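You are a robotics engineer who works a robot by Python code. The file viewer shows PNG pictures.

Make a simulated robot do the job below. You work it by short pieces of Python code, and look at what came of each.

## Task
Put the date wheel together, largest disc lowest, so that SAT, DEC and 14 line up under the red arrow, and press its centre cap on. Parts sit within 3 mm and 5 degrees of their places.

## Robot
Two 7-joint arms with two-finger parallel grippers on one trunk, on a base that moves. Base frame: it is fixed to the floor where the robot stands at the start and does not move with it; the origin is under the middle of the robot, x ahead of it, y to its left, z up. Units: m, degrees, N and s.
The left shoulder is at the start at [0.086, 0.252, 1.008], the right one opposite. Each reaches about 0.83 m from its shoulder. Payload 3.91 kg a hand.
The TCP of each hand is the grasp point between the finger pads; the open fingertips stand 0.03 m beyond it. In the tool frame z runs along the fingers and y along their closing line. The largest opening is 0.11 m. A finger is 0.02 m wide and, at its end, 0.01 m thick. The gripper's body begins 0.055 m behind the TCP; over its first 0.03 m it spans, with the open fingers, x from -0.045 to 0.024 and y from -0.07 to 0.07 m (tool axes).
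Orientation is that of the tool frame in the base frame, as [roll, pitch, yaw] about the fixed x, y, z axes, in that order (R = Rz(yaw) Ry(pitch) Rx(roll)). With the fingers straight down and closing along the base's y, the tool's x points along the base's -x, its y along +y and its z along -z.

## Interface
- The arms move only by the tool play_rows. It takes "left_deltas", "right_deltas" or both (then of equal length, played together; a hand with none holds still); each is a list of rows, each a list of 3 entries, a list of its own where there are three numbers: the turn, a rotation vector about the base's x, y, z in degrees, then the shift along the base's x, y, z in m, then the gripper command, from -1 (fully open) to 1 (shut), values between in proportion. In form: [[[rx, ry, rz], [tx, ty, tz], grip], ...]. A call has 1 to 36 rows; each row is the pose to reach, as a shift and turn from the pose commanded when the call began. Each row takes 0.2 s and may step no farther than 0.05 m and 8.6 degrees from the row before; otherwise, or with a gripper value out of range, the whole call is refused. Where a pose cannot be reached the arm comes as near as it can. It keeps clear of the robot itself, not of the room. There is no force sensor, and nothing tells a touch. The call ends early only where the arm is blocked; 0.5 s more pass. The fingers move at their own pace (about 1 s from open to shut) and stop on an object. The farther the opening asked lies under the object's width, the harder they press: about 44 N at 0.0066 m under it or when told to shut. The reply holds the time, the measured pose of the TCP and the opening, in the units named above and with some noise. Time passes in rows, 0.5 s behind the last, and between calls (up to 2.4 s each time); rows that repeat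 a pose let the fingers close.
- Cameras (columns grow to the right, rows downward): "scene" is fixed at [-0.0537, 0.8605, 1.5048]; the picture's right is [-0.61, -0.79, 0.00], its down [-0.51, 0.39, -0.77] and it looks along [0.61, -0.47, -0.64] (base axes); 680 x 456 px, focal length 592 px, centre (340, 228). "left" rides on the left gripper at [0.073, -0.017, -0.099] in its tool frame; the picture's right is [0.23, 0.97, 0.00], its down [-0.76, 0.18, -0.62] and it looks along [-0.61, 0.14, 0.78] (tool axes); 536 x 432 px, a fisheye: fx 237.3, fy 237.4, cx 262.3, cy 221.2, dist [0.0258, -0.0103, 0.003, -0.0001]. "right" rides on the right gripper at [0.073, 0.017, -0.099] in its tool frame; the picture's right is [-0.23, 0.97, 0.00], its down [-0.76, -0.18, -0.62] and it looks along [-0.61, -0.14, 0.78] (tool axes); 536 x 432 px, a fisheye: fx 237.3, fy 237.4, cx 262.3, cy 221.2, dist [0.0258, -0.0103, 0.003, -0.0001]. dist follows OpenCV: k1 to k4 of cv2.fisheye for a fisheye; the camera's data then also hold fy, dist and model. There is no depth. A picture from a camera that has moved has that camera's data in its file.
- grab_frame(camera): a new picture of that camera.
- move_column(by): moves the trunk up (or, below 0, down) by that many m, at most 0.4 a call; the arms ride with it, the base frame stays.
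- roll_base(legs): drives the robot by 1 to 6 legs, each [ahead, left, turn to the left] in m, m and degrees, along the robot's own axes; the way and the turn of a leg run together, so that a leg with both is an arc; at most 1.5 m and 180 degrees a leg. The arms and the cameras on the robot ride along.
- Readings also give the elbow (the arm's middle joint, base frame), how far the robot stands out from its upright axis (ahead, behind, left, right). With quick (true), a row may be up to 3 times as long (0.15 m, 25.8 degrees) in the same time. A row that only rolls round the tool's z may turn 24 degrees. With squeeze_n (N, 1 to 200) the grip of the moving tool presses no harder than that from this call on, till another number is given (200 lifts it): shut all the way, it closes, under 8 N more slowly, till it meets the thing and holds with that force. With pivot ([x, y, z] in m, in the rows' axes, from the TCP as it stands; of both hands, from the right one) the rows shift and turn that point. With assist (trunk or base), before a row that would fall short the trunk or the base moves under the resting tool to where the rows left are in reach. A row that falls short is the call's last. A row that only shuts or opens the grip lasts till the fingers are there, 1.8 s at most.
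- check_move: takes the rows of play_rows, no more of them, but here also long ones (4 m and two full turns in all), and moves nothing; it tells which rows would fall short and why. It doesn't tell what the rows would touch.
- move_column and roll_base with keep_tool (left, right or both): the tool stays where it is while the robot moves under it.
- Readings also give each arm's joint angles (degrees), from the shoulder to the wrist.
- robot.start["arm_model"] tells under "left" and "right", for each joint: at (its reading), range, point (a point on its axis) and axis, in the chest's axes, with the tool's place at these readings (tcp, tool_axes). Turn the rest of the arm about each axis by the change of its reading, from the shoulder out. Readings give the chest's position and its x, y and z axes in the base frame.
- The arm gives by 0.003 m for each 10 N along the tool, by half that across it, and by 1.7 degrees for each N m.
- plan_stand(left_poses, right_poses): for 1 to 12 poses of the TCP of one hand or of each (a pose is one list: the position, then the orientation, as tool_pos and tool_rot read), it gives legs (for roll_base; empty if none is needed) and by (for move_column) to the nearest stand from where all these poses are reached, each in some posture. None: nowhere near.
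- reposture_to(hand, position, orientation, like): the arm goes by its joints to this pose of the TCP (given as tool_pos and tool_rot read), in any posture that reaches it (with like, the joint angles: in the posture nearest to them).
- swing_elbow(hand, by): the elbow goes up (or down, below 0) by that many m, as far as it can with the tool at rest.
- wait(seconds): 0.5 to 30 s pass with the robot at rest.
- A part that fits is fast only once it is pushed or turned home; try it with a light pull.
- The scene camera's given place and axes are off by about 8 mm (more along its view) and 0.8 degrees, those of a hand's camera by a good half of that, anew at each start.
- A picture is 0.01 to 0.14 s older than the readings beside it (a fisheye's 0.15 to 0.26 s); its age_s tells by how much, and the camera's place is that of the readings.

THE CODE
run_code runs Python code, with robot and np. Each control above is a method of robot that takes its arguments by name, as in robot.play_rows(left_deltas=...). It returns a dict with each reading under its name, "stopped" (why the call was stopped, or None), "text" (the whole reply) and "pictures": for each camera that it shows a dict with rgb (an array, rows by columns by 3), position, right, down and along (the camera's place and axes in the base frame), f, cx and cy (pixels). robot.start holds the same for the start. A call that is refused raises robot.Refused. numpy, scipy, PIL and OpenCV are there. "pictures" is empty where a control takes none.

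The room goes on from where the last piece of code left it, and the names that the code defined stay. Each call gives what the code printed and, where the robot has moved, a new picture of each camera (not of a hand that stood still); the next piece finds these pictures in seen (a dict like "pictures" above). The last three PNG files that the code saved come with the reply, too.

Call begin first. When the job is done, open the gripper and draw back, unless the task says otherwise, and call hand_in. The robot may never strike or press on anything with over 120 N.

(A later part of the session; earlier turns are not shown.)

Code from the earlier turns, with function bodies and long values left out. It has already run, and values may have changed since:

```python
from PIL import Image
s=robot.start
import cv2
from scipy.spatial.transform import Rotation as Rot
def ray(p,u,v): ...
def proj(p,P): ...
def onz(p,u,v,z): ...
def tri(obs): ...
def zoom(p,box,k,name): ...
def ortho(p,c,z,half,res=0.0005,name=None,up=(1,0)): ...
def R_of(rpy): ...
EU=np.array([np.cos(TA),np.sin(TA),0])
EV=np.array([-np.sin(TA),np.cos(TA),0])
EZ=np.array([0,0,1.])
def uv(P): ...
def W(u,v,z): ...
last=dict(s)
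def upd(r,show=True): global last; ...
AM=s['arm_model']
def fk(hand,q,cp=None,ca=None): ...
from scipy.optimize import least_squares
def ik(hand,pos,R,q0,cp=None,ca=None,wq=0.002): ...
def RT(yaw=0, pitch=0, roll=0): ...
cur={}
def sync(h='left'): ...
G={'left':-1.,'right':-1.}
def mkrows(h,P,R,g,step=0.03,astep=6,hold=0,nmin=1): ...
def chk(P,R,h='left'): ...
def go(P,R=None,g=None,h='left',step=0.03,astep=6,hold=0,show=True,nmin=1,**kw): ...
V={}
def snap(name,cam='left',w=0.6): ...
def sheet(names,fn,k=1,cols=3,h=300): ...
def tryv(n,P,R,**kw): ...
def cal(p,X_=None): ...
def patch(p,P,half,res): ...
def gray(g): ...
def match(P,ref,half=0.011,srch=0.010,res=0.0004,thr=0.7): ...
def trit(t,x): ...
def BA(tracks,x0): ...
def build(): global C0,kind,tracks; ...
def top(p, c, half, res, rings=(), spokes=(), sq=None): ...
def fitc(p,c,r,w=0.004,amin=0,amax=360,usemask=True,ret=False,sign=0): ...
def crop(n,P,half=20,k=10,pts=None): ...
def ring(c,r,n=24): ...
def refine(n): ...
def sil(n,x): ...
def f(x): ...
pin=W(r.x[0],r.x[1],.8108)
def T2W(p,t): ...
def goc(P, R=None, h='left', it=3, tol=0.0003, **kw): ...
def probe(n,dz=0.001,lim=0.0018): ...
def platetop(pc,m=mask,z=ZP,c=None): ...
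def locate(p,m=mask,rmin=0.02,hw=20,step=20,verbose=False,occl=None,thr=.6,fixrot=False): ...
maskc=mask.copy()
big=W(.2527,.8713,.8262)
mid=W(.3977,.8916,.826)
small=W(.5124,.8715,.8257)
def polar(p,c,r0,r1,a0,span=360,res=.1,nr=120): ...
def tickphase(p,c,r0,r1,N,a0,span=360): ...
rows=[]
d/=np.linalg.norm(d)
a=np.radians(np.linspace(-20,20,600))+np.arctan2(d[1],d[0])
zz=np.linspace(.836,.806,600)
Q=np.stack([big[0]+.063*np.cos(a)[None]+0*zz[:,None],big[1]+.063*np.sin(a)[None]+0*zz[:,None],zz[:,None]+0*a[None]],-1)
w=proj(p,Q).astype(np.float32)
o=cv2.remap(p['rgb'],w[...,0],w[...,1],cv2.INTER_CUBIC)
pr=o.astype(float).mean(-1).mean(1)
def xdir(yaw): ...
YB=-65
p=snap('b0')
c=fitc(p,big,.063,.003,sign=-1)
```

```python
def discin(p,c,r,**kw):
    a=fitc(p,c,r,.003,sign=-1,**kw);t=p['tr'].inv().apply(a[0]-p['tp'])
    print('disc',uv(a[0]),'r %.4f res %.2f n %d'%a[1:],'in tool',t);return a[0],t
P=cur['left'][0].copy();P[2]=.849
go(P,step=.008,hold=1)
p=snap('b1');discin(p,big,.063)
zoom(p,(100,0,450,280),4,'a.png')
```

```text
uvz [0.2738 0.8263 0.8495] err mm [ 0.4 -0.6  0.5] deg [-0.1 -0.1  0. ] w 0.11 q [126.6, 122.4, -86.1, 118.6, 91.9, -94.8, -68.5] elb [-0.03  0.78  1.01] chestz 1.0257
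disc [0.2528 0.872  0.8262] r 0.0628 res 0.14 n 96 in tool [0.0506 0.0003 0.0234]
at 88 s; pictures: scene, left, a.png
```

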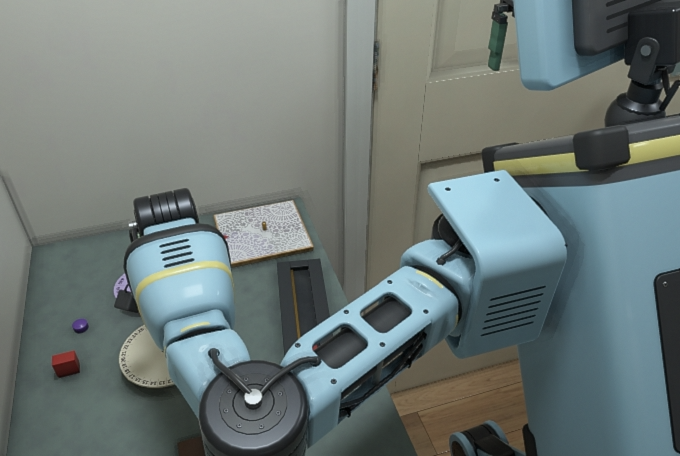

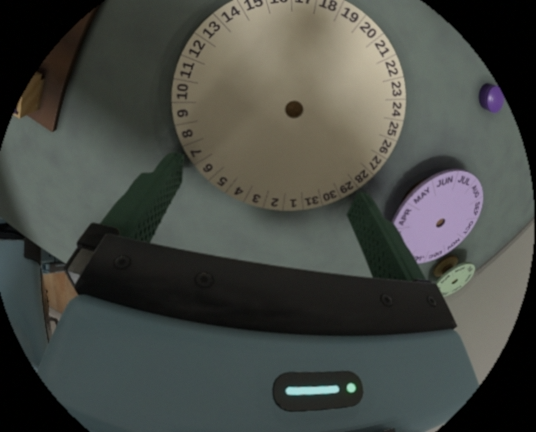

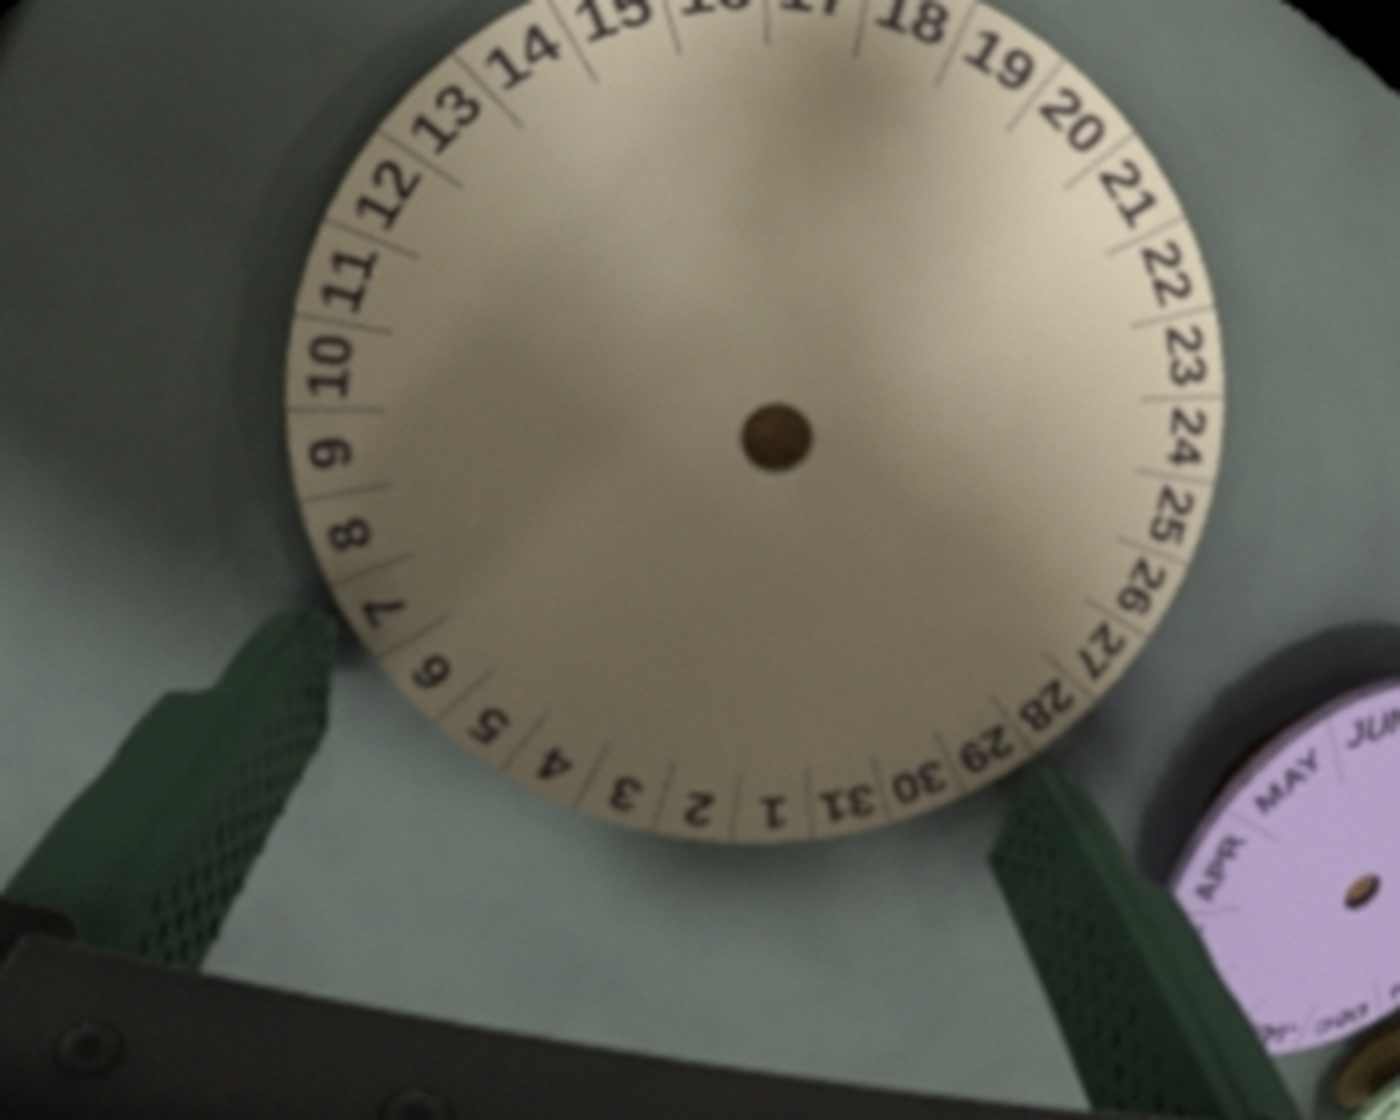

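```python
go(cur['left'][0]+xdir(YB)*.0098+EZ*.001,step=.003,hold=1)
p=snap('b2');discin(p,big,.063)
def gw(w): return 1-2*w/0.1102
def grip(w,n=4,h='left',**kw):
    G[h]=float(np.clip(gw(w),-1,1))
    r=robot.play_rows(**{h+'_deltas':[[[0,0,0],[0,0,0],G[h]]]*n},**kw);upd(r,False);print('width',r[h+'_grip_width'],r['stopped']);return r
grip(0.104,squeeze_n=20)
for i in range(3):
    p=snap('b3',w=2);print(last['left_grip_width']);discin(p,big,.063)
zoom(p,(100,0,450,280),4,'a.png')
```

```text
uvz [0.2708 0.836  0.8514] err mm [1.5 0.3 1.4] deg [-0.1 -0.1  0. ] w 0.11 q [126.3, 122.8, -85.6, 117.1, 92.0, -94.9, -70.4] elb [-0.03  0.77  1.01] chestz 1.0256
disc [0.2513 0.8717 0.8262] r 0.0632 res 0.14 n 106 in tool [ 0.0407 -0.0027  0.025 ]
width 0.1044 None
0.1044
disc [0.2516 0.8737 0.8262] r 0.0631 res 0.14 n 107 in tool [ 0.0424 -0.0016  0.025 ]
0.1044
disc [0.2516 0.8738 0.8262] r 0.0631 res 0.15 n 107 in tool [ 0.0425 -0.0016  0.025 ]
0.1044
disc [0.2516 0.8738 0.8262] r 0.0631 res 0.15 n 106 in tool [ 0.0425 -0.0016  0.025 ]
at 97 s; pictures: scene, left, a.png
```

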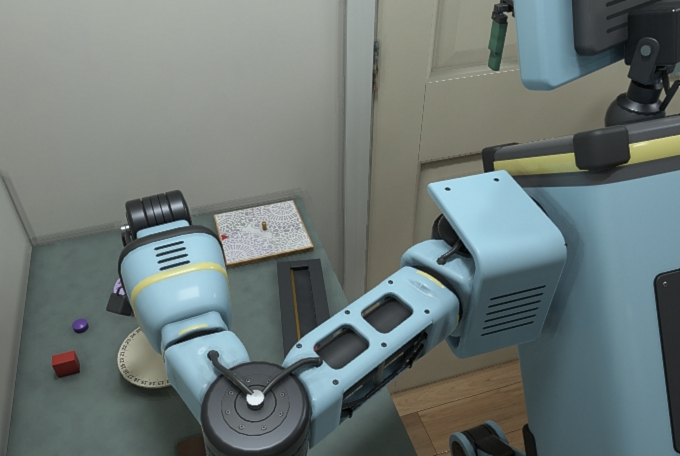

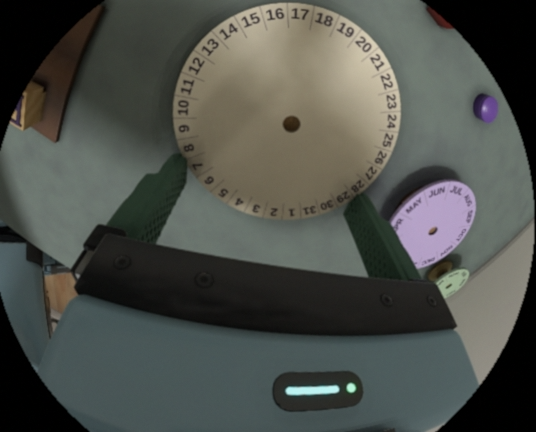

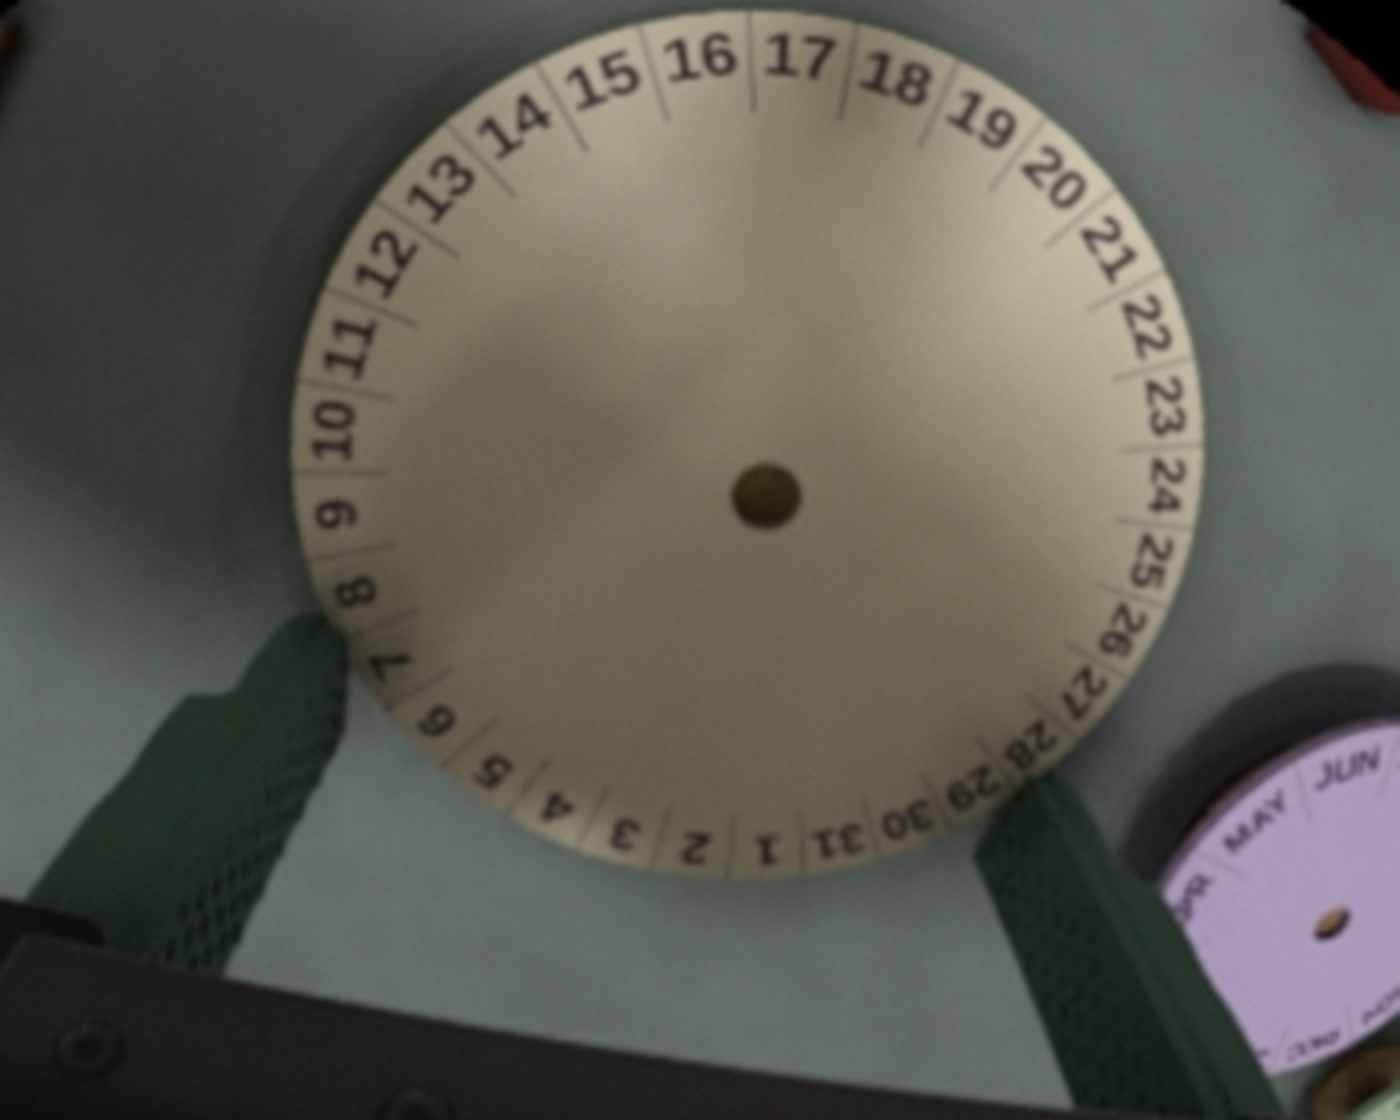

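```python
grip(0.1005)
for i in range(3):
    p=snap('b4',w=2);print(last['left_grip_width']);discin(p,big,.063)
zoom(p,(100,0,450,280),4,'a.png')
```

```text
width 0.1004 None
0.1004
disc [0.253  0.8703 0.8262] r 0.0649 res 0.72 n 103 in tool [ 0.0388 -0.0017  0.0251]
0.1004
disc [0.2532 0.8687 0.8262] r 0.0632 res 0.70 n 104 in tool [ 0.0373 -0.0022  0.0251]
0.1004
disc [0.2539 0.8693 0.8262] r 0.0631 res 0.68 n 105 in tool [ 0.0375 -0.0013  0.0251]
at 104 s; pictures: scene, left, a.png
```

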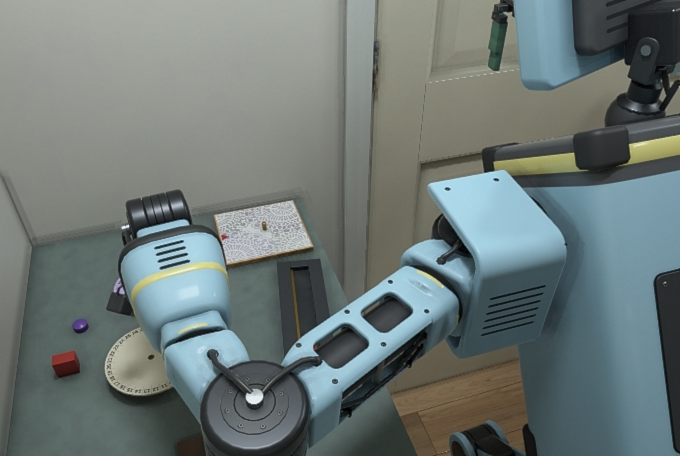

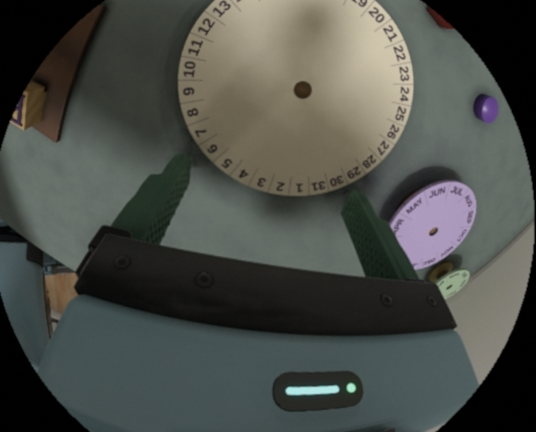

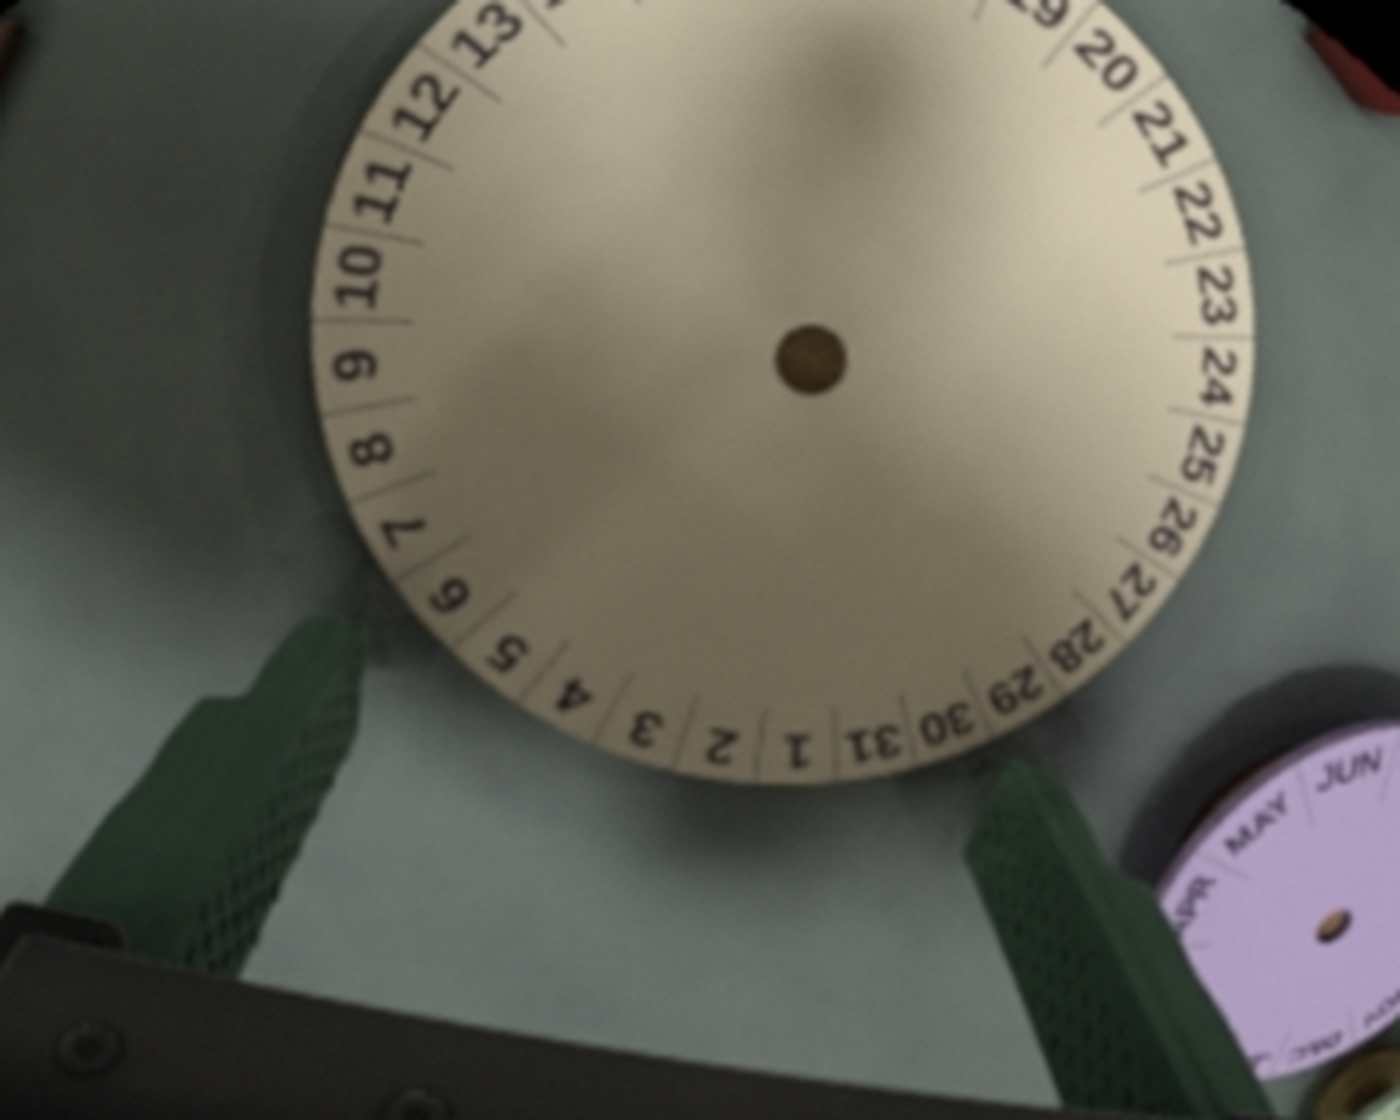

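```python
p=V['b4'];c=onz(cal(p),302.5,89.5,.8262);big2,_=discin(p,c,.063)
print('14 at',tickphase(cal(p),big2,.048,.052,31,160+ 16*360/31-360*0,200)-16*360/31)
def tooltri(p,px,axis,val):
    o,d=ray(cal(p),*px);o=p['tr'].inv().apply(o-p['tp']);d=p['tr'].inv().apply(d)
    return o+d*(val-o[axis])/d[axis]
p=V['x']
for px in [(107,235),(260,263),(437,283),(76,292),(456,328),(50,380),(490,380)]: print(px,tooltri(p,px,2,-.055),tooltri(p,px,0,.024))
p=V['c6']
for px in [(170,153),(154,172),(141,173),(100,224)]: print(px,tooltri(p,px,0,.01))
go(cur['left'][0]-xdir(YB)*.005+EZ*.06,g=-1,squeeze_n=200)
go(W(.33,.78,.96),RT(0))
r=robot.grab_frame(camera='scene');zoom(r['pictures']['scene'],(60,0,360,260),5,'a.png')
```

```text
disc [0.244  0.8909 0.8262] r 0.0626 res 0.15 n 95 in tool [ 0.0613 -0.0011  0.0251]
14 at 158.89354838709676
(107, 235) [ 0.0234 -0.0538 -0.055 ] [ 0.024  -0.0533 -0.0555]
(260, 263) [ 0.0237 -0.011  -0.055 ] [ 0.024  -0.0111 -0.0553]
(437, 283) [ 0.0232  0.0564 -0.055 ] [ 0.024   0.0551 -0.0557]
(76, 292) [-0.0162 -0.0808 -0.055 ] [ 0.024  -0.0525 -0.0745]
(456, 328) [-0.0181  0.1219 -0.055 ] [ 0.024   0.0532 -0.075 ]
(50, 380) [-1.0324 -0.7272 -0.055 ] [ 0.024  -0.0497 -0.0949]
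(490, 380) [-5.0861  9.2905 -0.055 ] [ 0.024   0.0612 -0.0962]
(170, 153) [ 0.01   -0.0642  0.0286]
(154, 172) [ 0.01   -0.0642  0.0038]
(141, 173) [ 0.01   -0.0702  0.0009]
(100, 224) [ 0.01   -0.0701 -0.0393]
uvz [0.2714 0.8308 0.9114] err mm [ 0.  -0.4  1.4] deg [ 0.1 -0.1  0.1] w 0.1098 q [119.7, 121.7, -71.9, 116.2, 98.5, -101.1, -69.0] elb [-0.03  0.78  1.04] chestz 1.0275
uvz [0.3315 0.7807 0.9618] err mm [1.5 0.7 1.8] deg [0.1 0.1 0.4] w 0.1098 q [97.9, 113.8, -47.1, 116.1, 107.5, -101.0, 8.6] elb [0.03 0.8  1.08] chestz 1.0249
at 108 s; pictures: scene, left, a.png
```

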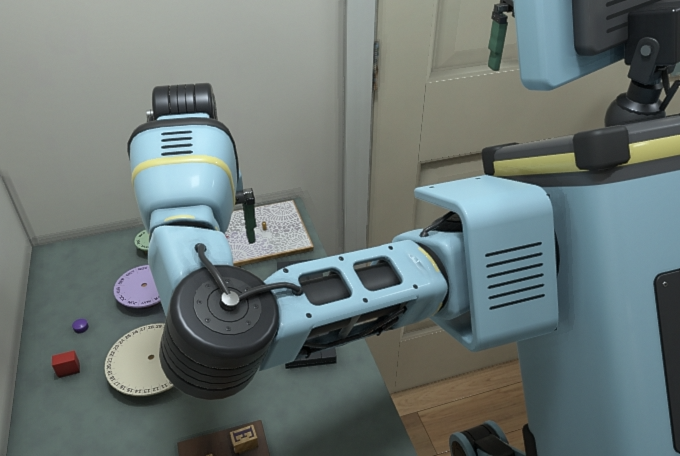

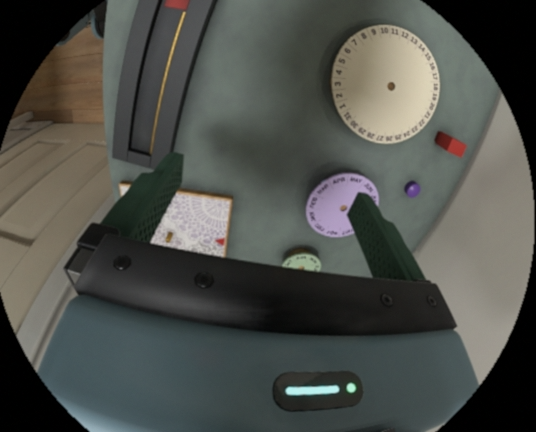

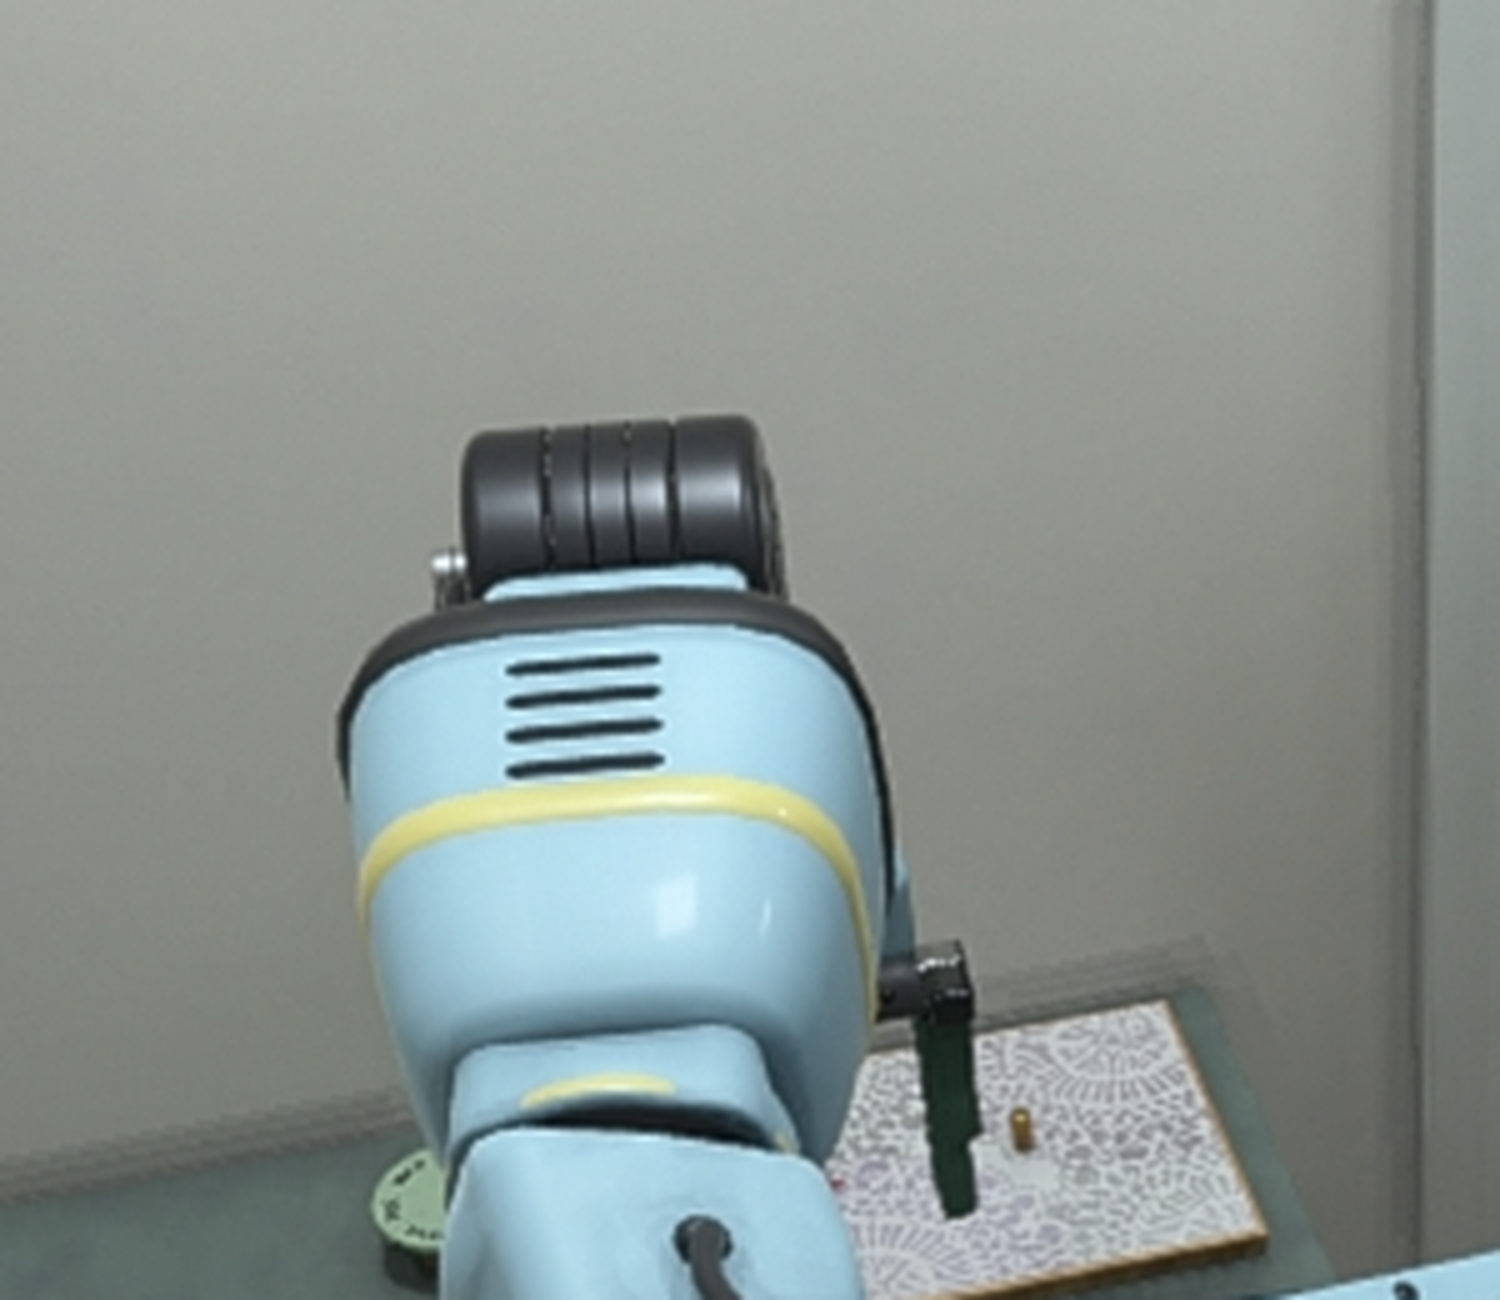

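```python
def RP(psi,th,roll=0):
    a,t=np.radians([psi,th]);z=(np.cos(a)*EU+np.sin(a)*EV)*np.cos(t)-np.sin(t)*EZ;x=-np.sin(a)*EU+np.cos(a)*EV
    return Rot.from_matrix(np.c_[x,np.cross(z,x),z])*Rot.from_euler('z',roll,degrees=True)
def D(a): return np.cos(np.radians(a))*EU+np.sin(np.radians(a))*EV
def stance(ub,vb,h,dz=0):
    Rz=Rot.from_euler('z',h-20,degrees=True)
    return W(ub,vb,0)+Rz.apply([.0703,0,1.02+dz]),Rz.apply(np.array(s['chest axes']))
def elbow_family(hand,P,R,cp,ca,n=24):
    # analytic sweep over the elbow's circle through numeric IK
    out=[]
    for q0 in ([90,100,-50,100,100,-90,0],[60,60,-20,90,60,-60,0],[120,80,-80,90,30,-70,30],[40,30,0,90,0,-60,0],[80,110,-40,90,40,-60,50]):
        q,e,ea,pts=ik(hand,P,R,q0,cp,ca,wq=.01)
        if e<.002 and ea<.5:
            rg=np.array(AM[hand]['range']);out.append((np.minimum(q-rg[:,0],rg[:,1]-q).min().round(0),q.round(0).tolist(),uv(pts[3]).round(2).tolist()))
    return out
bc=W(.256,.863,0)
for st in [(0.04,0.10,0),(0.08,0.05,0),(0.08,0.10,20),(0.10,0.12,45),(0.08,0.03,20)]:
    cp,ca=stance(*st);print('==',st)
    for nm,P,R in (('pick100',bc-D(100)*.072+EZ*.835,RP(100,30)),('pick120',bc-D(120)*.072+EZ*.835,RP(120,30)),('place70',pin*[1,1,0]-D(70)*.075+EZ*.825,RP(70,4))):
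        for o in elbow_family('left',P,R,cp,ca)[:5:2]:print(nm,o)
```

```text
== (0.04, 0.1, 0)
pick100 (np.float64(16.0), [79.0, 117.0, -76.0, 128.0, 36.0, -90.0, 41.0], [0.04, 0.66, 1.1])
pick100 (np.float64(16.0), [105.0, 116.0, -93.0, 128.0, 30.0, -97.0, 31.0], [0.01, 0.66, 1.05])
pick100 (np.float64(16.0), [60.0, 121.0, -65.0, 128.0, 40.0, -84.0, 49.0], [0.08, 0.65, 1.15])
pick120 (np.float64(9.0), [74.0, 105.0, -63.0, 113.0, 49.0, -106.0, 45.0], [0.1, 0.68, 1.07])
pick120 (np.float64(2.0), [108.0, 103.0, -91.0, 113.0, 41.0, -113.0, 38.0], [0.08, 0.68, 1.02])
pick120 (np.float64(13.0), [60.0, 108.0, -54.0, 114.0, 53.0, -102.0, 48.0], [0.11, 0.68, 1.09])
place70 (np.float64(2.0), [38.0, 55.0, -21.0, 128.0, -38.0, -113.0, -8.0], [0.16, 0.62, 0.81])
place70 (np.float64(2.0), [38.0, 55.0, -21.0, 128.0, -38.0, -113.0, -8.0], [0.16, 0.62, 0.81])
place70 (np.float64(2.0), [38.0, 55.0, -21.0, 128.0, -38.0, -113.0, -8.0], [0.16, 0.62, 0.81])
== (0.08, 0.05, 0)
pick100 (np.float64(22.0), [84.0, 123.0, -85.0, 122.0, 33.0, -79.0, 37.0], [0.05, 0.6, 1.11])
pick100 (np.float64(22.0), [104.0, 123.0, -95.0, 122.0, 29.0, -85.0, 26.0], [0.02, 0.6, 1.06])
pick100 (np.float64(22.0), [62.0, 125.0, -74.0, 122.0, 36.0, -71.0, 48.0], [0.1, 0.59, 1.16])
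pick120 (np.float64(20.0), [74.0, 112.0, -70.0, 109.0, 48.0, -95.0, 42.0], [0.11, 0.62, 1.09])
pick120 (np.float64(12.0), [107.0, 110.0, -92.0, 109.0, 39.0, -103.0, 33.0], [0.09, 0.63, 1.03])
pick120 (np.float64(25.0), [60.0, 114.0, -62.0, 109.0, 53.0, -90.0, 46.0], [0.13, 0.62, 1.12])
place70 (np.float64(2.0), [-17.0, 127.0, -1.0, 132.0, 24.0, -113.0, 71.0], [0.34, 0.57, 1.1])
place70 (np.float64(12.0), [18.0, 39.0, 8.0, 132.0, -44.0, -93.0, -20.0], [0.12, 0.52, 0.76])
== (0.08, 0.1, 20)
pick100 (np.float64(20.0), [8.0, 114.0, -2.0, 124.0, 43.0, -92.0, 46.0], [0.06, 0.68, 1.12])
pick100 (np.float64(8.0), [111.0, 87.0, -90.0, 124.0, 28.0, -107.0, 25.0], [0.0, 0.69, 1.0])
pick100 (np.float64(7.0), [73.0, 87.0, -52.0, 124.0, 26.0, -108.0, 23.0], [-0.0, 0.69, 0.99])
pick120 (np.float64(9.0), [-8.0, 138.0, 1.0, 108.0, 74.0, -83.0, 60.0], [0.18, 0.64, 1.17])
pick120 (np.float64(2.0), [146.0, 72.0, -129.0, 108.0, 48.0, -113.0, 43.0], [0.09, 0.7, 1.04])
pick120 (np.float64(2.0), [146.0, 72.0, -128.0, 108.0, 48.0, -113.0, 43.0], [0.09, 0.7, 1.03])
place70 (np.float64(2.0), [71.0, 42.0, -58.0, 119.0, -37.0, -113.0, -9.0], [0.16, 0.62, 0.8])
place70 (np.float64(2.0), [71.0, 42.0, -58.0, 119.0, -37.0, -113.0, -9.0], [0.16, 0.62, 0.8])
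place70 (np.float64(2.0), [71.0, 42.0, -58.0, 119.0, -37.0, -113.0, -9.0], [0.16, 0.62, 0.8])
== (0.1, 0.12, 45)
pick100 (np.float64(3.0), [108.0, 47.0, -82.0, 109.0, 21.0, -112.0, 14.0], [-0.01, 0.69, 0.94])
pick100 (np.float64(6.0), [119.0, 47.0, -95.0, 109.0, 28.0, -109.0, 22.0], [-0.0, 0.69, 0.98])
pick100 (np.float64(2.0), [75.0, 31.0, -36.0, 109.0, -15.0, -113.0, -21.0], [0.02, 0.62, 0.8])
pick120 (np.float64(2.0), [128.0, 33.0, -108.0, 89.0, 47.0, -113.0, 37.0], [0.08, 0.68, 1.02])
pick120 (np.float64(2.0), [128.0, 33.0, -108.0, 89.0, 47.0, -113.0, 37.0], [0.08, 0.68, 1.02])
pick120 (np.float64(2.0), [76.0, 7.0, -19.0, 89.0, -47.0, -113.0, -28.0], [0.13, 0.55, 0.78])
place70 (np.float64(2.0), [107.0, 14.0, -99.0, 100.0, -11.0, -113.0, 13.0], [0.17, 0.62, 0.9])
place70 (np.float64(2.0), [107.0, 14.0, -100.0, 100.0, -11.0, -113.0, 13.0], [0.17, 0.62, 0.9])
place70 (np.float64(3.0), [104.0, 14.0, -96.0, 100.0, -15.0, -112.0, 9.0], [0.16, 0.61, 0.89])
== (0.08, 0.03, 20)
pick100 (np.float64(31.0), [11.0, 110.0, -4.0, 112.0, 40.0, -84.0, 36.0], [0.04, 0.62, 1.1])
pick100 (np.float64(20.0), [111.0, 89.0, -89.0, 112.0, 27.0, -95.0, 18.0], [-0.0, 0.62, 1.0])
pick100 (np.float64(19.0), [73.0, 88.0, -50.0, 112.0, 26.0, -96.0, 17.0], [-0.01, 0.62, 0.99])
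pick120 (np.float64(2.0), [96.0, 74.0, -67.0, 95.0, 27.0, -113.0, 21.0], [0.07, 0.63, 0.96])
pick120 (np.float64(5.0), [114.0, 75.0, -90.0, 95.0, 33.0, -110.0, 25.0], [0.07, 0.63, 0.99])
pick120 (np.float64(2.0), [92.0, 74.0, -63.0, 95.0, 26.0, -113.0, 19.0], [0.07, 0.63, 0.96])
place70 (np.float64(5.0), [97.0, 56.0, -87.0, 116.0, -15.0, -110.0, 14.0], [0.16, 0.6, 0.91])
place70 (np.float64(3.0), [111.0, 55.0, -104.0, 116.0, -7.0, -112.0, 22.0], [0.18, 0.61, 0.95])
place70 (np.float64(6.0), [89.0, 55.0, -77.0, 116.0, -19.0, -109.0, 9.0], [0.15, 0.6, 0.89])
at 108 s; pictures: none, as the robot has not moved
```

```python
def ik2(hand,pos,R,q0,cp,ca,ez=1.0):
    rg=np.array(AM[hand]['range']);Rm=R.as_matrix()
    def f(q):
        p,Rt,pts=fk(hand,q,cp,ca);m=np.minimum(q-rg[:,0],rg[:,1]-q)
        return np.r_[(p-pos)*300,Rot.from_matrix(Rt@Rm.T).as_rotvec()*100,np.maximum(0,30-m)*.02,max(0,ez-pts[3][2])*8]
    r=least_squares(f,q0,bounds=(rg[:,0],rg[:,1]),max_nfev=40);q=r.x
    p,Rt,pts=fk(hand,q,cp,ca)
    return np.minimum(q-rg[:,0],rg[:,1]-q).min().round(0),q.round(0).tolist(),uv(pts[3]).round(2).tolist(),round(np.linalg.norm(p-pos),4)
for st in [(0.05,-0.03,0),(0.05,-0.05,20),(0.08,-0.05,35),(0.02,-0.03,20),(0.1,-0.02,50),(0.08,-0.08,15)]:
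    cp,ca=stance(*st);print('==',st)
    for nm,P,R in (('pick100',bc-D(100)*.072+EZ*.835,RP(100,30)),('place70',pin*[1,1,0]-D(70)*.075+EZ*.825,RP(70,4)),('place62',pin*[1,1,0]-D(62)*.075+EZ*.825,RP(62,4))):
        print(nm,ik2('left',P,R,[90,100,-80,100,20,-90,20],cp,ca))
```

```text
== (0.05, -0.03, 0)
pick100 (np.float64(32.0), [94.0, 115.0, -87.0, 103.0, 33.0, -73.0, 23.0], [0.04, 0.54, 1.07], np.float64(0.0))
place70 (np.float64(14.0), [120.0, 89.0, -117.0, 119.0, -7.0, -101.0, 30.0], [0.17, 0.55, 0.99], np.float64(0.0))
place62 (np.float64(22.0), [113.0, 95.0, -113.0, 122.0, -14.0, -92.0, 30.0], [0.13, 0.56, 1.0], np.float64(0.0))
== (0.05, -0.05, 20)
pick100 (np.float64(32.0), [123.0, 81.0, -101.0, 91.0, 29.0, -83.0, 11.0], [0.01, 0.55, 1.0], np.float64(0.0))
place70 (np.float64(19.0), [125.0, 55.0, -120.0, 102.0, 1.0, -96.0, 30.0], [0.16, 0.53, 0.99], np.float64(0.0))
place62 (np.float64(27.0), [124.0, 61.0, -120.0, 107.0, -6.0, -88.0, 29.0], [0.12, 0.54, 0.99], np.float64(0.0))
== (0.08, -0.05, 35)
pick100 (np.float64(33.0), [125.0, 59.0, -103.0, 83.0, 30.0, -82.0, 11.0], [0.01, 0.54, 1.0], np.float64(0.0))
place70 (np.float64(23.0), [125.0, 34.0, -120.0, 93.0, 4.0, -92.0, 30.0], [0.15, 0.51, 0.99], np.float64(0.0))
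place62 (np.float64(27.0), [125.0, 40.0, -120.0, 98.0, -3.0, -85.0, 30.0], [0.12, 0.52, 0.99], np.float64(0.0))
== (0.02, -0.03, 20)
pick100 (np.float64(30.0), [136.0, 76.0, -117.0, 91.0, 32.0, -85.0, 16.0], [0.01, 0.57, 1.01], np.float64(0.0))
place70 (np.float64(18.0), [125.0, 48.0, -120.0, 98.0, 4.0, -97.0, 31.0], [0.16, 0.54, 0.99], np.float64(0.0))
place62 (np.float64(25.0), [125.0, 55.0, -120.0, 104.0, -3.0, -90.0, 29.0], [0.13, 0.55, 0.99], np.float64(0.0))
== (0.1, -0.02, 50)
pick100 (np.float64(33.0), [125.0, 37.0, -104.0, 75.0, 32.0, -82.0, 11.0], [0.01, 0.54, 1.0], np.float64(0.0))
place70 (np.float64(27.0), [123.0, 13.0, -117.0, 83.0, 5.0, -88.0, 28.0], [0.14, 0.49, 0.98], np.float64(0.0001))
place62 (np.float64(27.0), [125.0, 18.0, -120.0, 89.0, 1.0, -82.0, 30.0], [0.11, 0.51, 0.99], np.float64(0.0))
== (0.08, -0.08, 15)
pick100 (np.float64(39.0), [93.0, 93.0, -73.0, 91.0, 29.0, -76.0, 10.0], [0.02, 0.51, 1.01], np.float64(0.0))
place70 (np.float64(22.0), [124.0, 70.0, -119.0, 108.0, -5.0, -93.0, 29.0], [0.15, 0.52, 0.99], np.float64(0.0))
place62 (np.float64(28.0), [123.0, 77.0, -119.0, 112.0, -12.0, -84.0, 28.0], [0.11, 0.52, 0.99], np.float64(0.0))
at 108 s; pictures: none, as the robot has not moved
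```

```python
YP=112
P=big2*[1,1,0]+D(YP)*.079
chk(P+EZ*.90,RT(YP))
go(P+EZ*.90,RT(YP),g=gw(.03))
p=snap('b5');big2,_=discin(p,big2,.063)
Image.fromarray(top(p,W(.245,.93,.826),.11,.0003)).save('a.png')
```

```text
every row is in reach
uvz [0.2144 0.9635 0.8998] err mm [ 0.  -0.6 -0.2] deg [-0.2  0.1  0.2] w 0.0292 q [91.8, 126.7, -70.2, 89.1, 109.5, -83.0, 77.0] elb [-0.02  0.76  1.12] chestz 1.0242
disc [0.2443 0.8908 0.8262] r 0.0629 res 0.19 n 89 in tool [ 0.0784 -0.0003  0.0737]
at 113 s; pictures: scene, left, a.png
```

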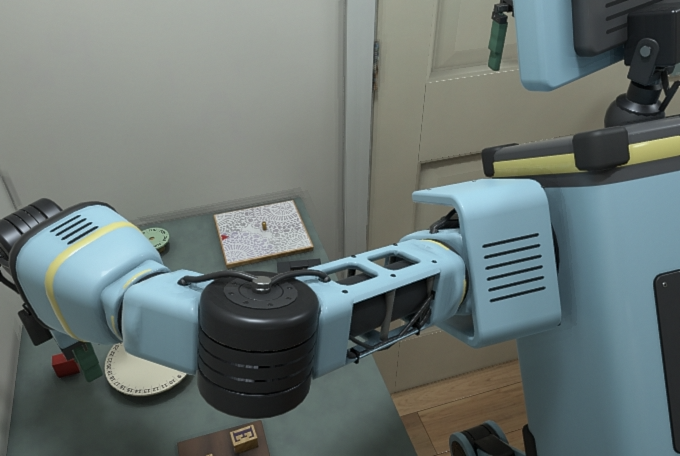

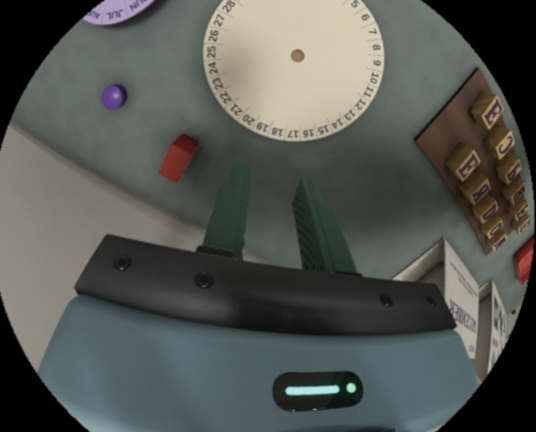

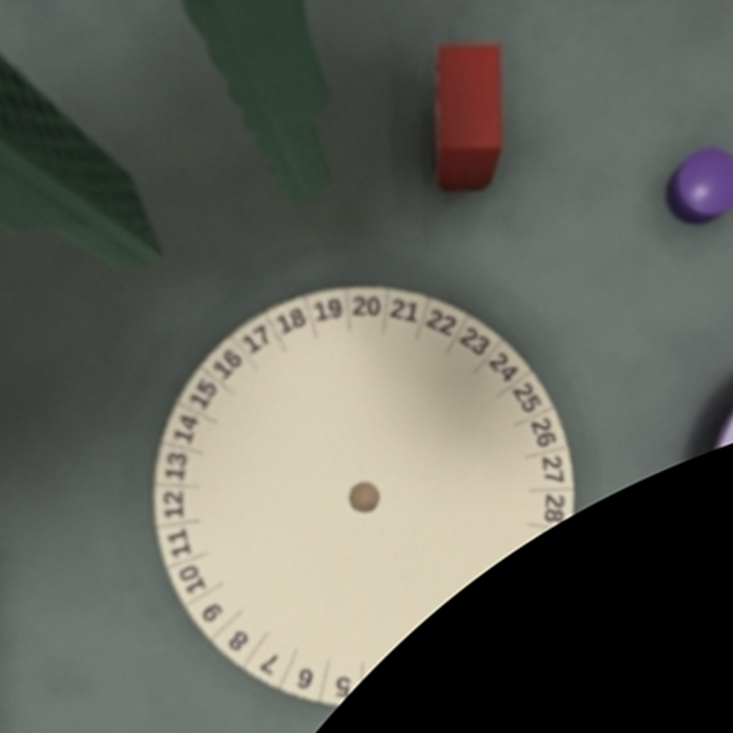

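```python
P=cur['left'][0].copy();P[2]=.847
go(P,step=.012)
go(P-D(YP)*.022,step=.002)
p=snap('b6');big2,_=discin(p,big2-D(YP)*.014,.063)
go(P-D(YP)*.037,step=.002)
p=snap('b7');big2,_=discin(p,big2-D(YP)*.015,.063)
go(cur['left'][0]+D(YP)*.006,step=.003)
go(cur['left'][0]+EZ*.06)
```

```text
uvz [0.2145 0.9633 0.8488] err mm [ 0.1 -0.8  1.8] deg [-0.1  0.1  0.1] w 0.0292 q [94.6, 124.9, -78.7, 90.8, 107.2, -76.2, 77.8] elb [-0.02  0.77  1.1 ] chestz 1.0256
uvz [0.2232 0.9433 0.8496] err mm [ 0.6 -0.4  2.6] deg [-0.1  0.1  0.1] w 0.0292 q [93.9, 125.8, -77.6, 95.5, 106.8, -75.5, 81.7] elb [-0.02  0.77  1.11] chestz 1.0256
disc [0.2488 0.878  0.8262] r 0.0625 res 0.13 n 87 in tool [0.0702 0.0008 0.0235]
uvz [0.2282 0.9289 0.8488] err mm [-0.1 -1.   1.8] deg [-0.1  0.1 -0. ] w 0.0292 q [93.5, 126.4, -77.0, 98.7, 106.6, -74.9, 84.4] elb [-0.02  0.77  1.11] chestz 1.0256
disc [0.2543 0.863  0.8262] r 0.0627 res 0.11 n 88 in tool [0.0711 0.0005 0.0227]
uvz [0.2264 0.9352 0.8466] err mm [ 0.4 -0.2 -0.4] deg [-0.2  0.1  0.1] w 0.0292 q [93.6, 126.1, -77.3, 97.3, 106.8, -75.0, 83.2] elb [-0.02  0.77  1.11] chestz 1.0256
uvz [0.2281 0.9344 0.91  ] err mm [ 2.1 -1.1  3. ] deg [-0.1 -0.   0.1] w 0.0292 q [92.3, 128.0, -67.7, 95.6, 109.1, -83.9, 82.7] elb [-0.02  0.76  1.12] chestz 1.0257
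at 122 s; pictures: scene, left
```

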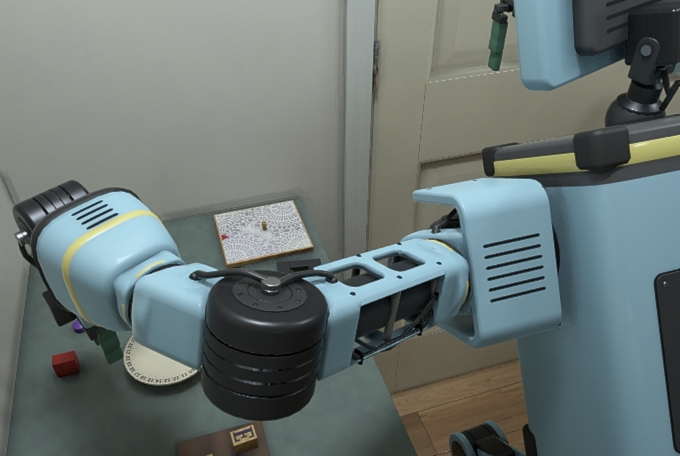

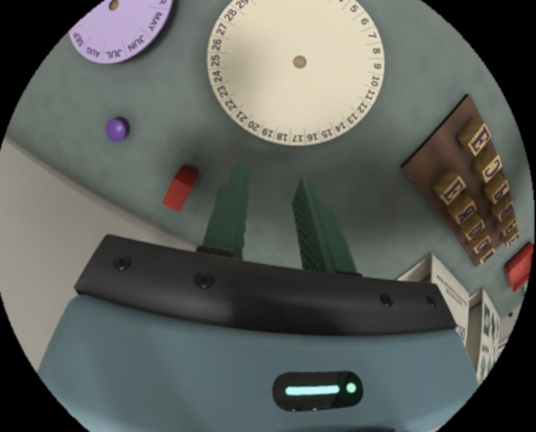

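```python
go(W(.26,.80,.95),RT(40))
go(W(.25,.74,.95),RP(100,55))
def drive_to(ub,vb,h,**kw):
    x,y,hd=last['robot x, y, heading'];d=W(ub,vb,0)[:2]-[x,y];a=np.radians(hd)
    legs=[]
    if np.linalg.norm(d)>.003:legs.append([float(d[0]*np.cos(a)+d[1]*np.sin(a)),float(-d[0]*np.sin(a)+d[1]*np.cos(a)),0])
    if abs(h-20-hd)>1:legs.append([0,0,float(h-20-hd)])
    r=upd(robot.roll_base(legs=legs,**kw));sync();sync('right')
    print('base uv',uv(r['robot x, y, heading'][:2]),'tcp',uv(cur['left'][0]),'r elbow',uv(r['right_elbow']));return r
drive_to(.034,.10,0,keep_tool='left');
```

```text
uvz [0.2618 0.7994 0.9517] err mm [ 1.8 -0.6  1.7] deg [ 0.3  0.  -0.1] w 0.0292 q [99.6, 129.2, -55.8, 120.5, 110.2, -93.7, 37.0] elb [-0.04  0.76  1.11] chestz 1.0256
!! time_s: 126.4
left_tool_pos: [0.4951, 0.6196, 0.95]
left_tool_rot: [151.0, 1.4, 175.3]
left_grip_width: 0.0292
left_joint angles: [87.6, 129.7, -42.7, 143.8, 93.0, -97.9, 37.9]
left_elbow: [0.2395, 0.7138, 1.1497]
left hand out of reach, approached as far as the arm can: row 7 (row 7: joint 4 at its end (1 is at the shoulder); short by 0.004 m and 2.0 degrees)
right_tool_pos: [0.4623, 0.099, 1.1459]
right_tool_rot: [-180.0, 0.0, 159.8]
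right_grip_width: 0.1104
right_joint angles: [155.3, 4.2, -65.9, 86.3, -58.3, 114.7, -84.1]
right_elbow: [0.3686, -0.158, 1.1931]
left joints allow a turn about the tool's z of: [210.0, -130.0]
trunk travel left (down, up): [-0.274, 0.241]
robot x, y, heading: [0.1097, 0.2024, -20.2]
stands out: [0.444, 0.319, 0.599, 0.32]
chest position: [0.1764, 0.1795, 1.0254]
chest axes: [[0.7688, -0.2829, -0.5735], [0.3452, 0.9385, -0.0002], [0.5383, -0.1978, 0.8192]]
uvz [0.2533 0.7516 0.95  ] err mm [ 3.3 11.6  0. ] deg [-6.1 -0.6  5.2] w 0.0292 q [87.6, 129.7, -42.7, 143.8, 93.0, -97.9, 37.9] elb [-0.02  0.75  1.15] chestz 1.0254
stopped None | {'left_tool_pos': [0.4945, 0.6143, 0.9502], 'left_tool_rot': [151.1, 1.5, 175.3], 'left_grip_width': 0.0292, 'left_joint angles': [89.3, 131.4, -55.7, 123.1, 83.8, -88.3, 15.5], 'left_elbow': [0.1833, 0.5886, 1.1464], 'right_tool_pos': [0.4174, -0.0242, 1.1457], 'right_elbow': [0.3251, -0.2821, 1.1939], 'robot x, y, heading': [0.0692, 0.0767, -20.3], 'stands out': [0.444, 0.319, 0.688, 0.321], 'chest position': [0.1315, 0.0568, 1.0262]}
base uv [0.0388 0.0957] tcp [0.2546 0.7464 0.9502] r elbow [ 0.402  -0.1539  1.1939]
at 130 s; pictures: scene, right, left
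```

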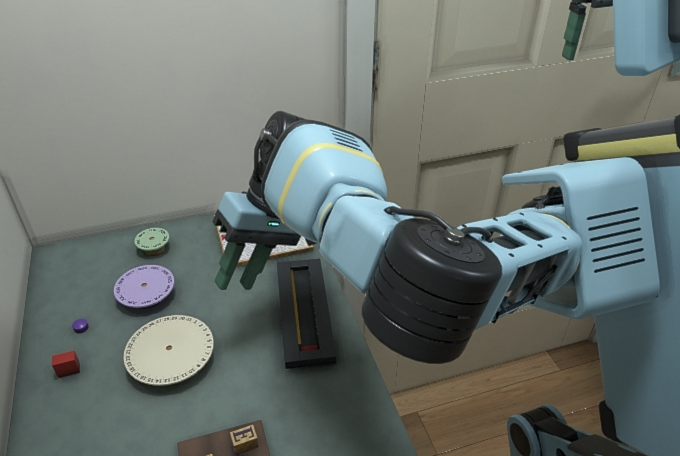

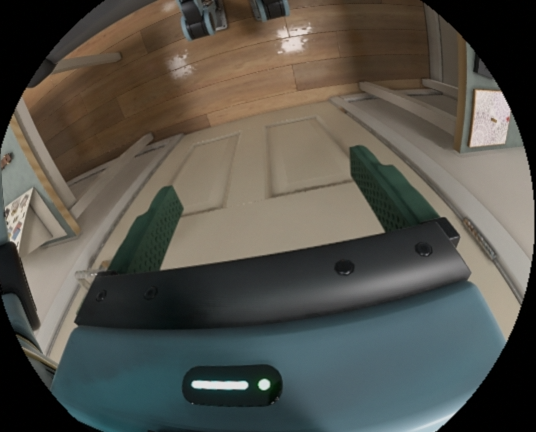

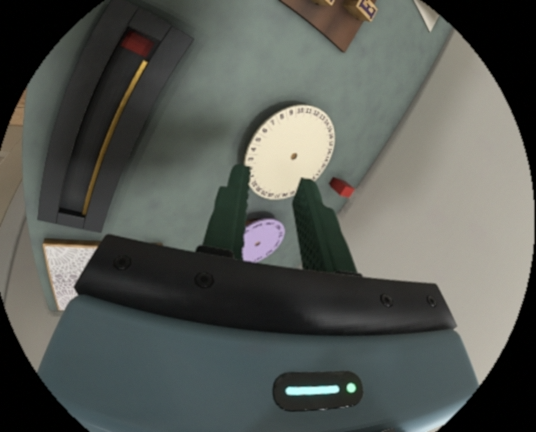

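```python
bc=big2*[1,1,0]
for st in [(0.06,-0.03,10),(0.06,-0.03,20),(0.05,-0.02,30),(0.04,-0.02,40),(0.07,-0.05,10)]:
    cp,ca=stance(*st);print('==',st,'right elbow u',round(st[0]+.365*np.cos(np.radians(st[2]))+.246*np.sin(np.radians(st[2])),3))
    for nm,P,R in (('pick105',bc-D(105)*.072+EZ*.835,RP(105,30)),('pick120',bc-D(120)*.072+EZ*.835,RP(120,30)),('place65',pin*[1,1,0]-D(65)*.075+EZ*.825,RP(65,4))):
        print(nm,ik2('left',P,R,[90,100,-80,100,20,-90,20],cp,ca,1.03))
```

```text
== (0.06, -0.03, 10) right elbow u 0.462
pick105 (np.float64(30.0), [82.0, 99.0, -66.0, 99.0, 33.0, -85.0, 20.0], [0.03, 0.56, 1.03], np.float64(0.0))
pick120 (np.float64(17.0), [139.0, 87.0, -118.0, 86.0, 36.0, -98.0, 22.0], [0.09, 0.57, 1.0], np.float64(0.0))
place65 (np.float64(18.0), [126.0, 76.0, -123.0, 117.0, -8.0, -97.0, 30.0], [0.15, 0.56, 0.99], np.float64(0.0))
== (0.06, -0.03, 20) right elbow u 0.487
pick105 (np.float64(26.0), [139.0, 80.0, -120.0, 94.0, 32.0, -89.0, 18.0], [0.03, 0.57, 1.01], np.float64(0.0))
pick120 (np.float64(20.0), [137.0, 68.0, -121.0, 79.0, 43.0, -95.0, 25.0], [0.09, 0.57, 1.02], np.float64(0.0))
place65 (np.float64(19.0), [129.0, 57.0, -126.0, 109.0, -2.0, -96.0, 32.0], [0.15, 0.56, 1.0], np.float64(0.0))
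== (0.05, -0.02, 30) right elbow u 0.489
pick105 (np.float64(26.0), [133.0, 60.0, -115.0, 86.0, 37.0, -89.0, 20.0], [0.03, 0.57, 1.02], np.float64(0.0002))
pick120 (np.float64(22.0), [133.0, 47.0, -120.0, 68.0, 49.0, -93.0, 25.0], [0.1, 0.56, 1.03], np.float64(0.0))
place65 (np.float64(21.0), [129.0, 37.0, -126.0, 99.0, 5.0, -93.0, 34.0], [0.15, 0.54, 1.01], np.float64(0.0))
== (0.04, -0.02, 40) right elbow u 0.478
pick105 (np.float64(29.0), [132.0, 39.0, -118.0, 71.0, 43.0, -83.0, 19.0], [0.04, 0.55, 1.03], np.float64(0.0))
pick120 (np.float64(23.0), [123.0, 27.0, -103.0, 47.0, 40.0, -92.0, 15.0], [0.1, 0.52, 0.99], np.float64(0.0002))
place65 (np.float64(29.0), [124.0, 22.0, -118.0, 85.0, 4.0, -86.0, 29.0], [0.12, 0.51, 0.99], np.float64(0.0002))
== (0.07, -0.05, 10) right elbow u 0.472
pick105 (np.float64(33.0), [89.0, 99.0, -73.0, 96.0, 33.0, -82.0, 18.0], [0.04, 0.54, 1.03], np.float64(0.0))
pick120 (np.float64(20.0), [139.0, 88.0, -118.0, 82.0, 35.0, -95.0, 19.0], [0.09, 0.55, 1.0], np.float64(0.0))
place65 (np.float64(22.0), [125.0, 80.0, -122.0, 116.0, -9.0, -93.0, 29.0], [0.14, 0.55, 0.99], np.float64(0.0))
at 130 s; pictures: none, as the robot has not moved
```

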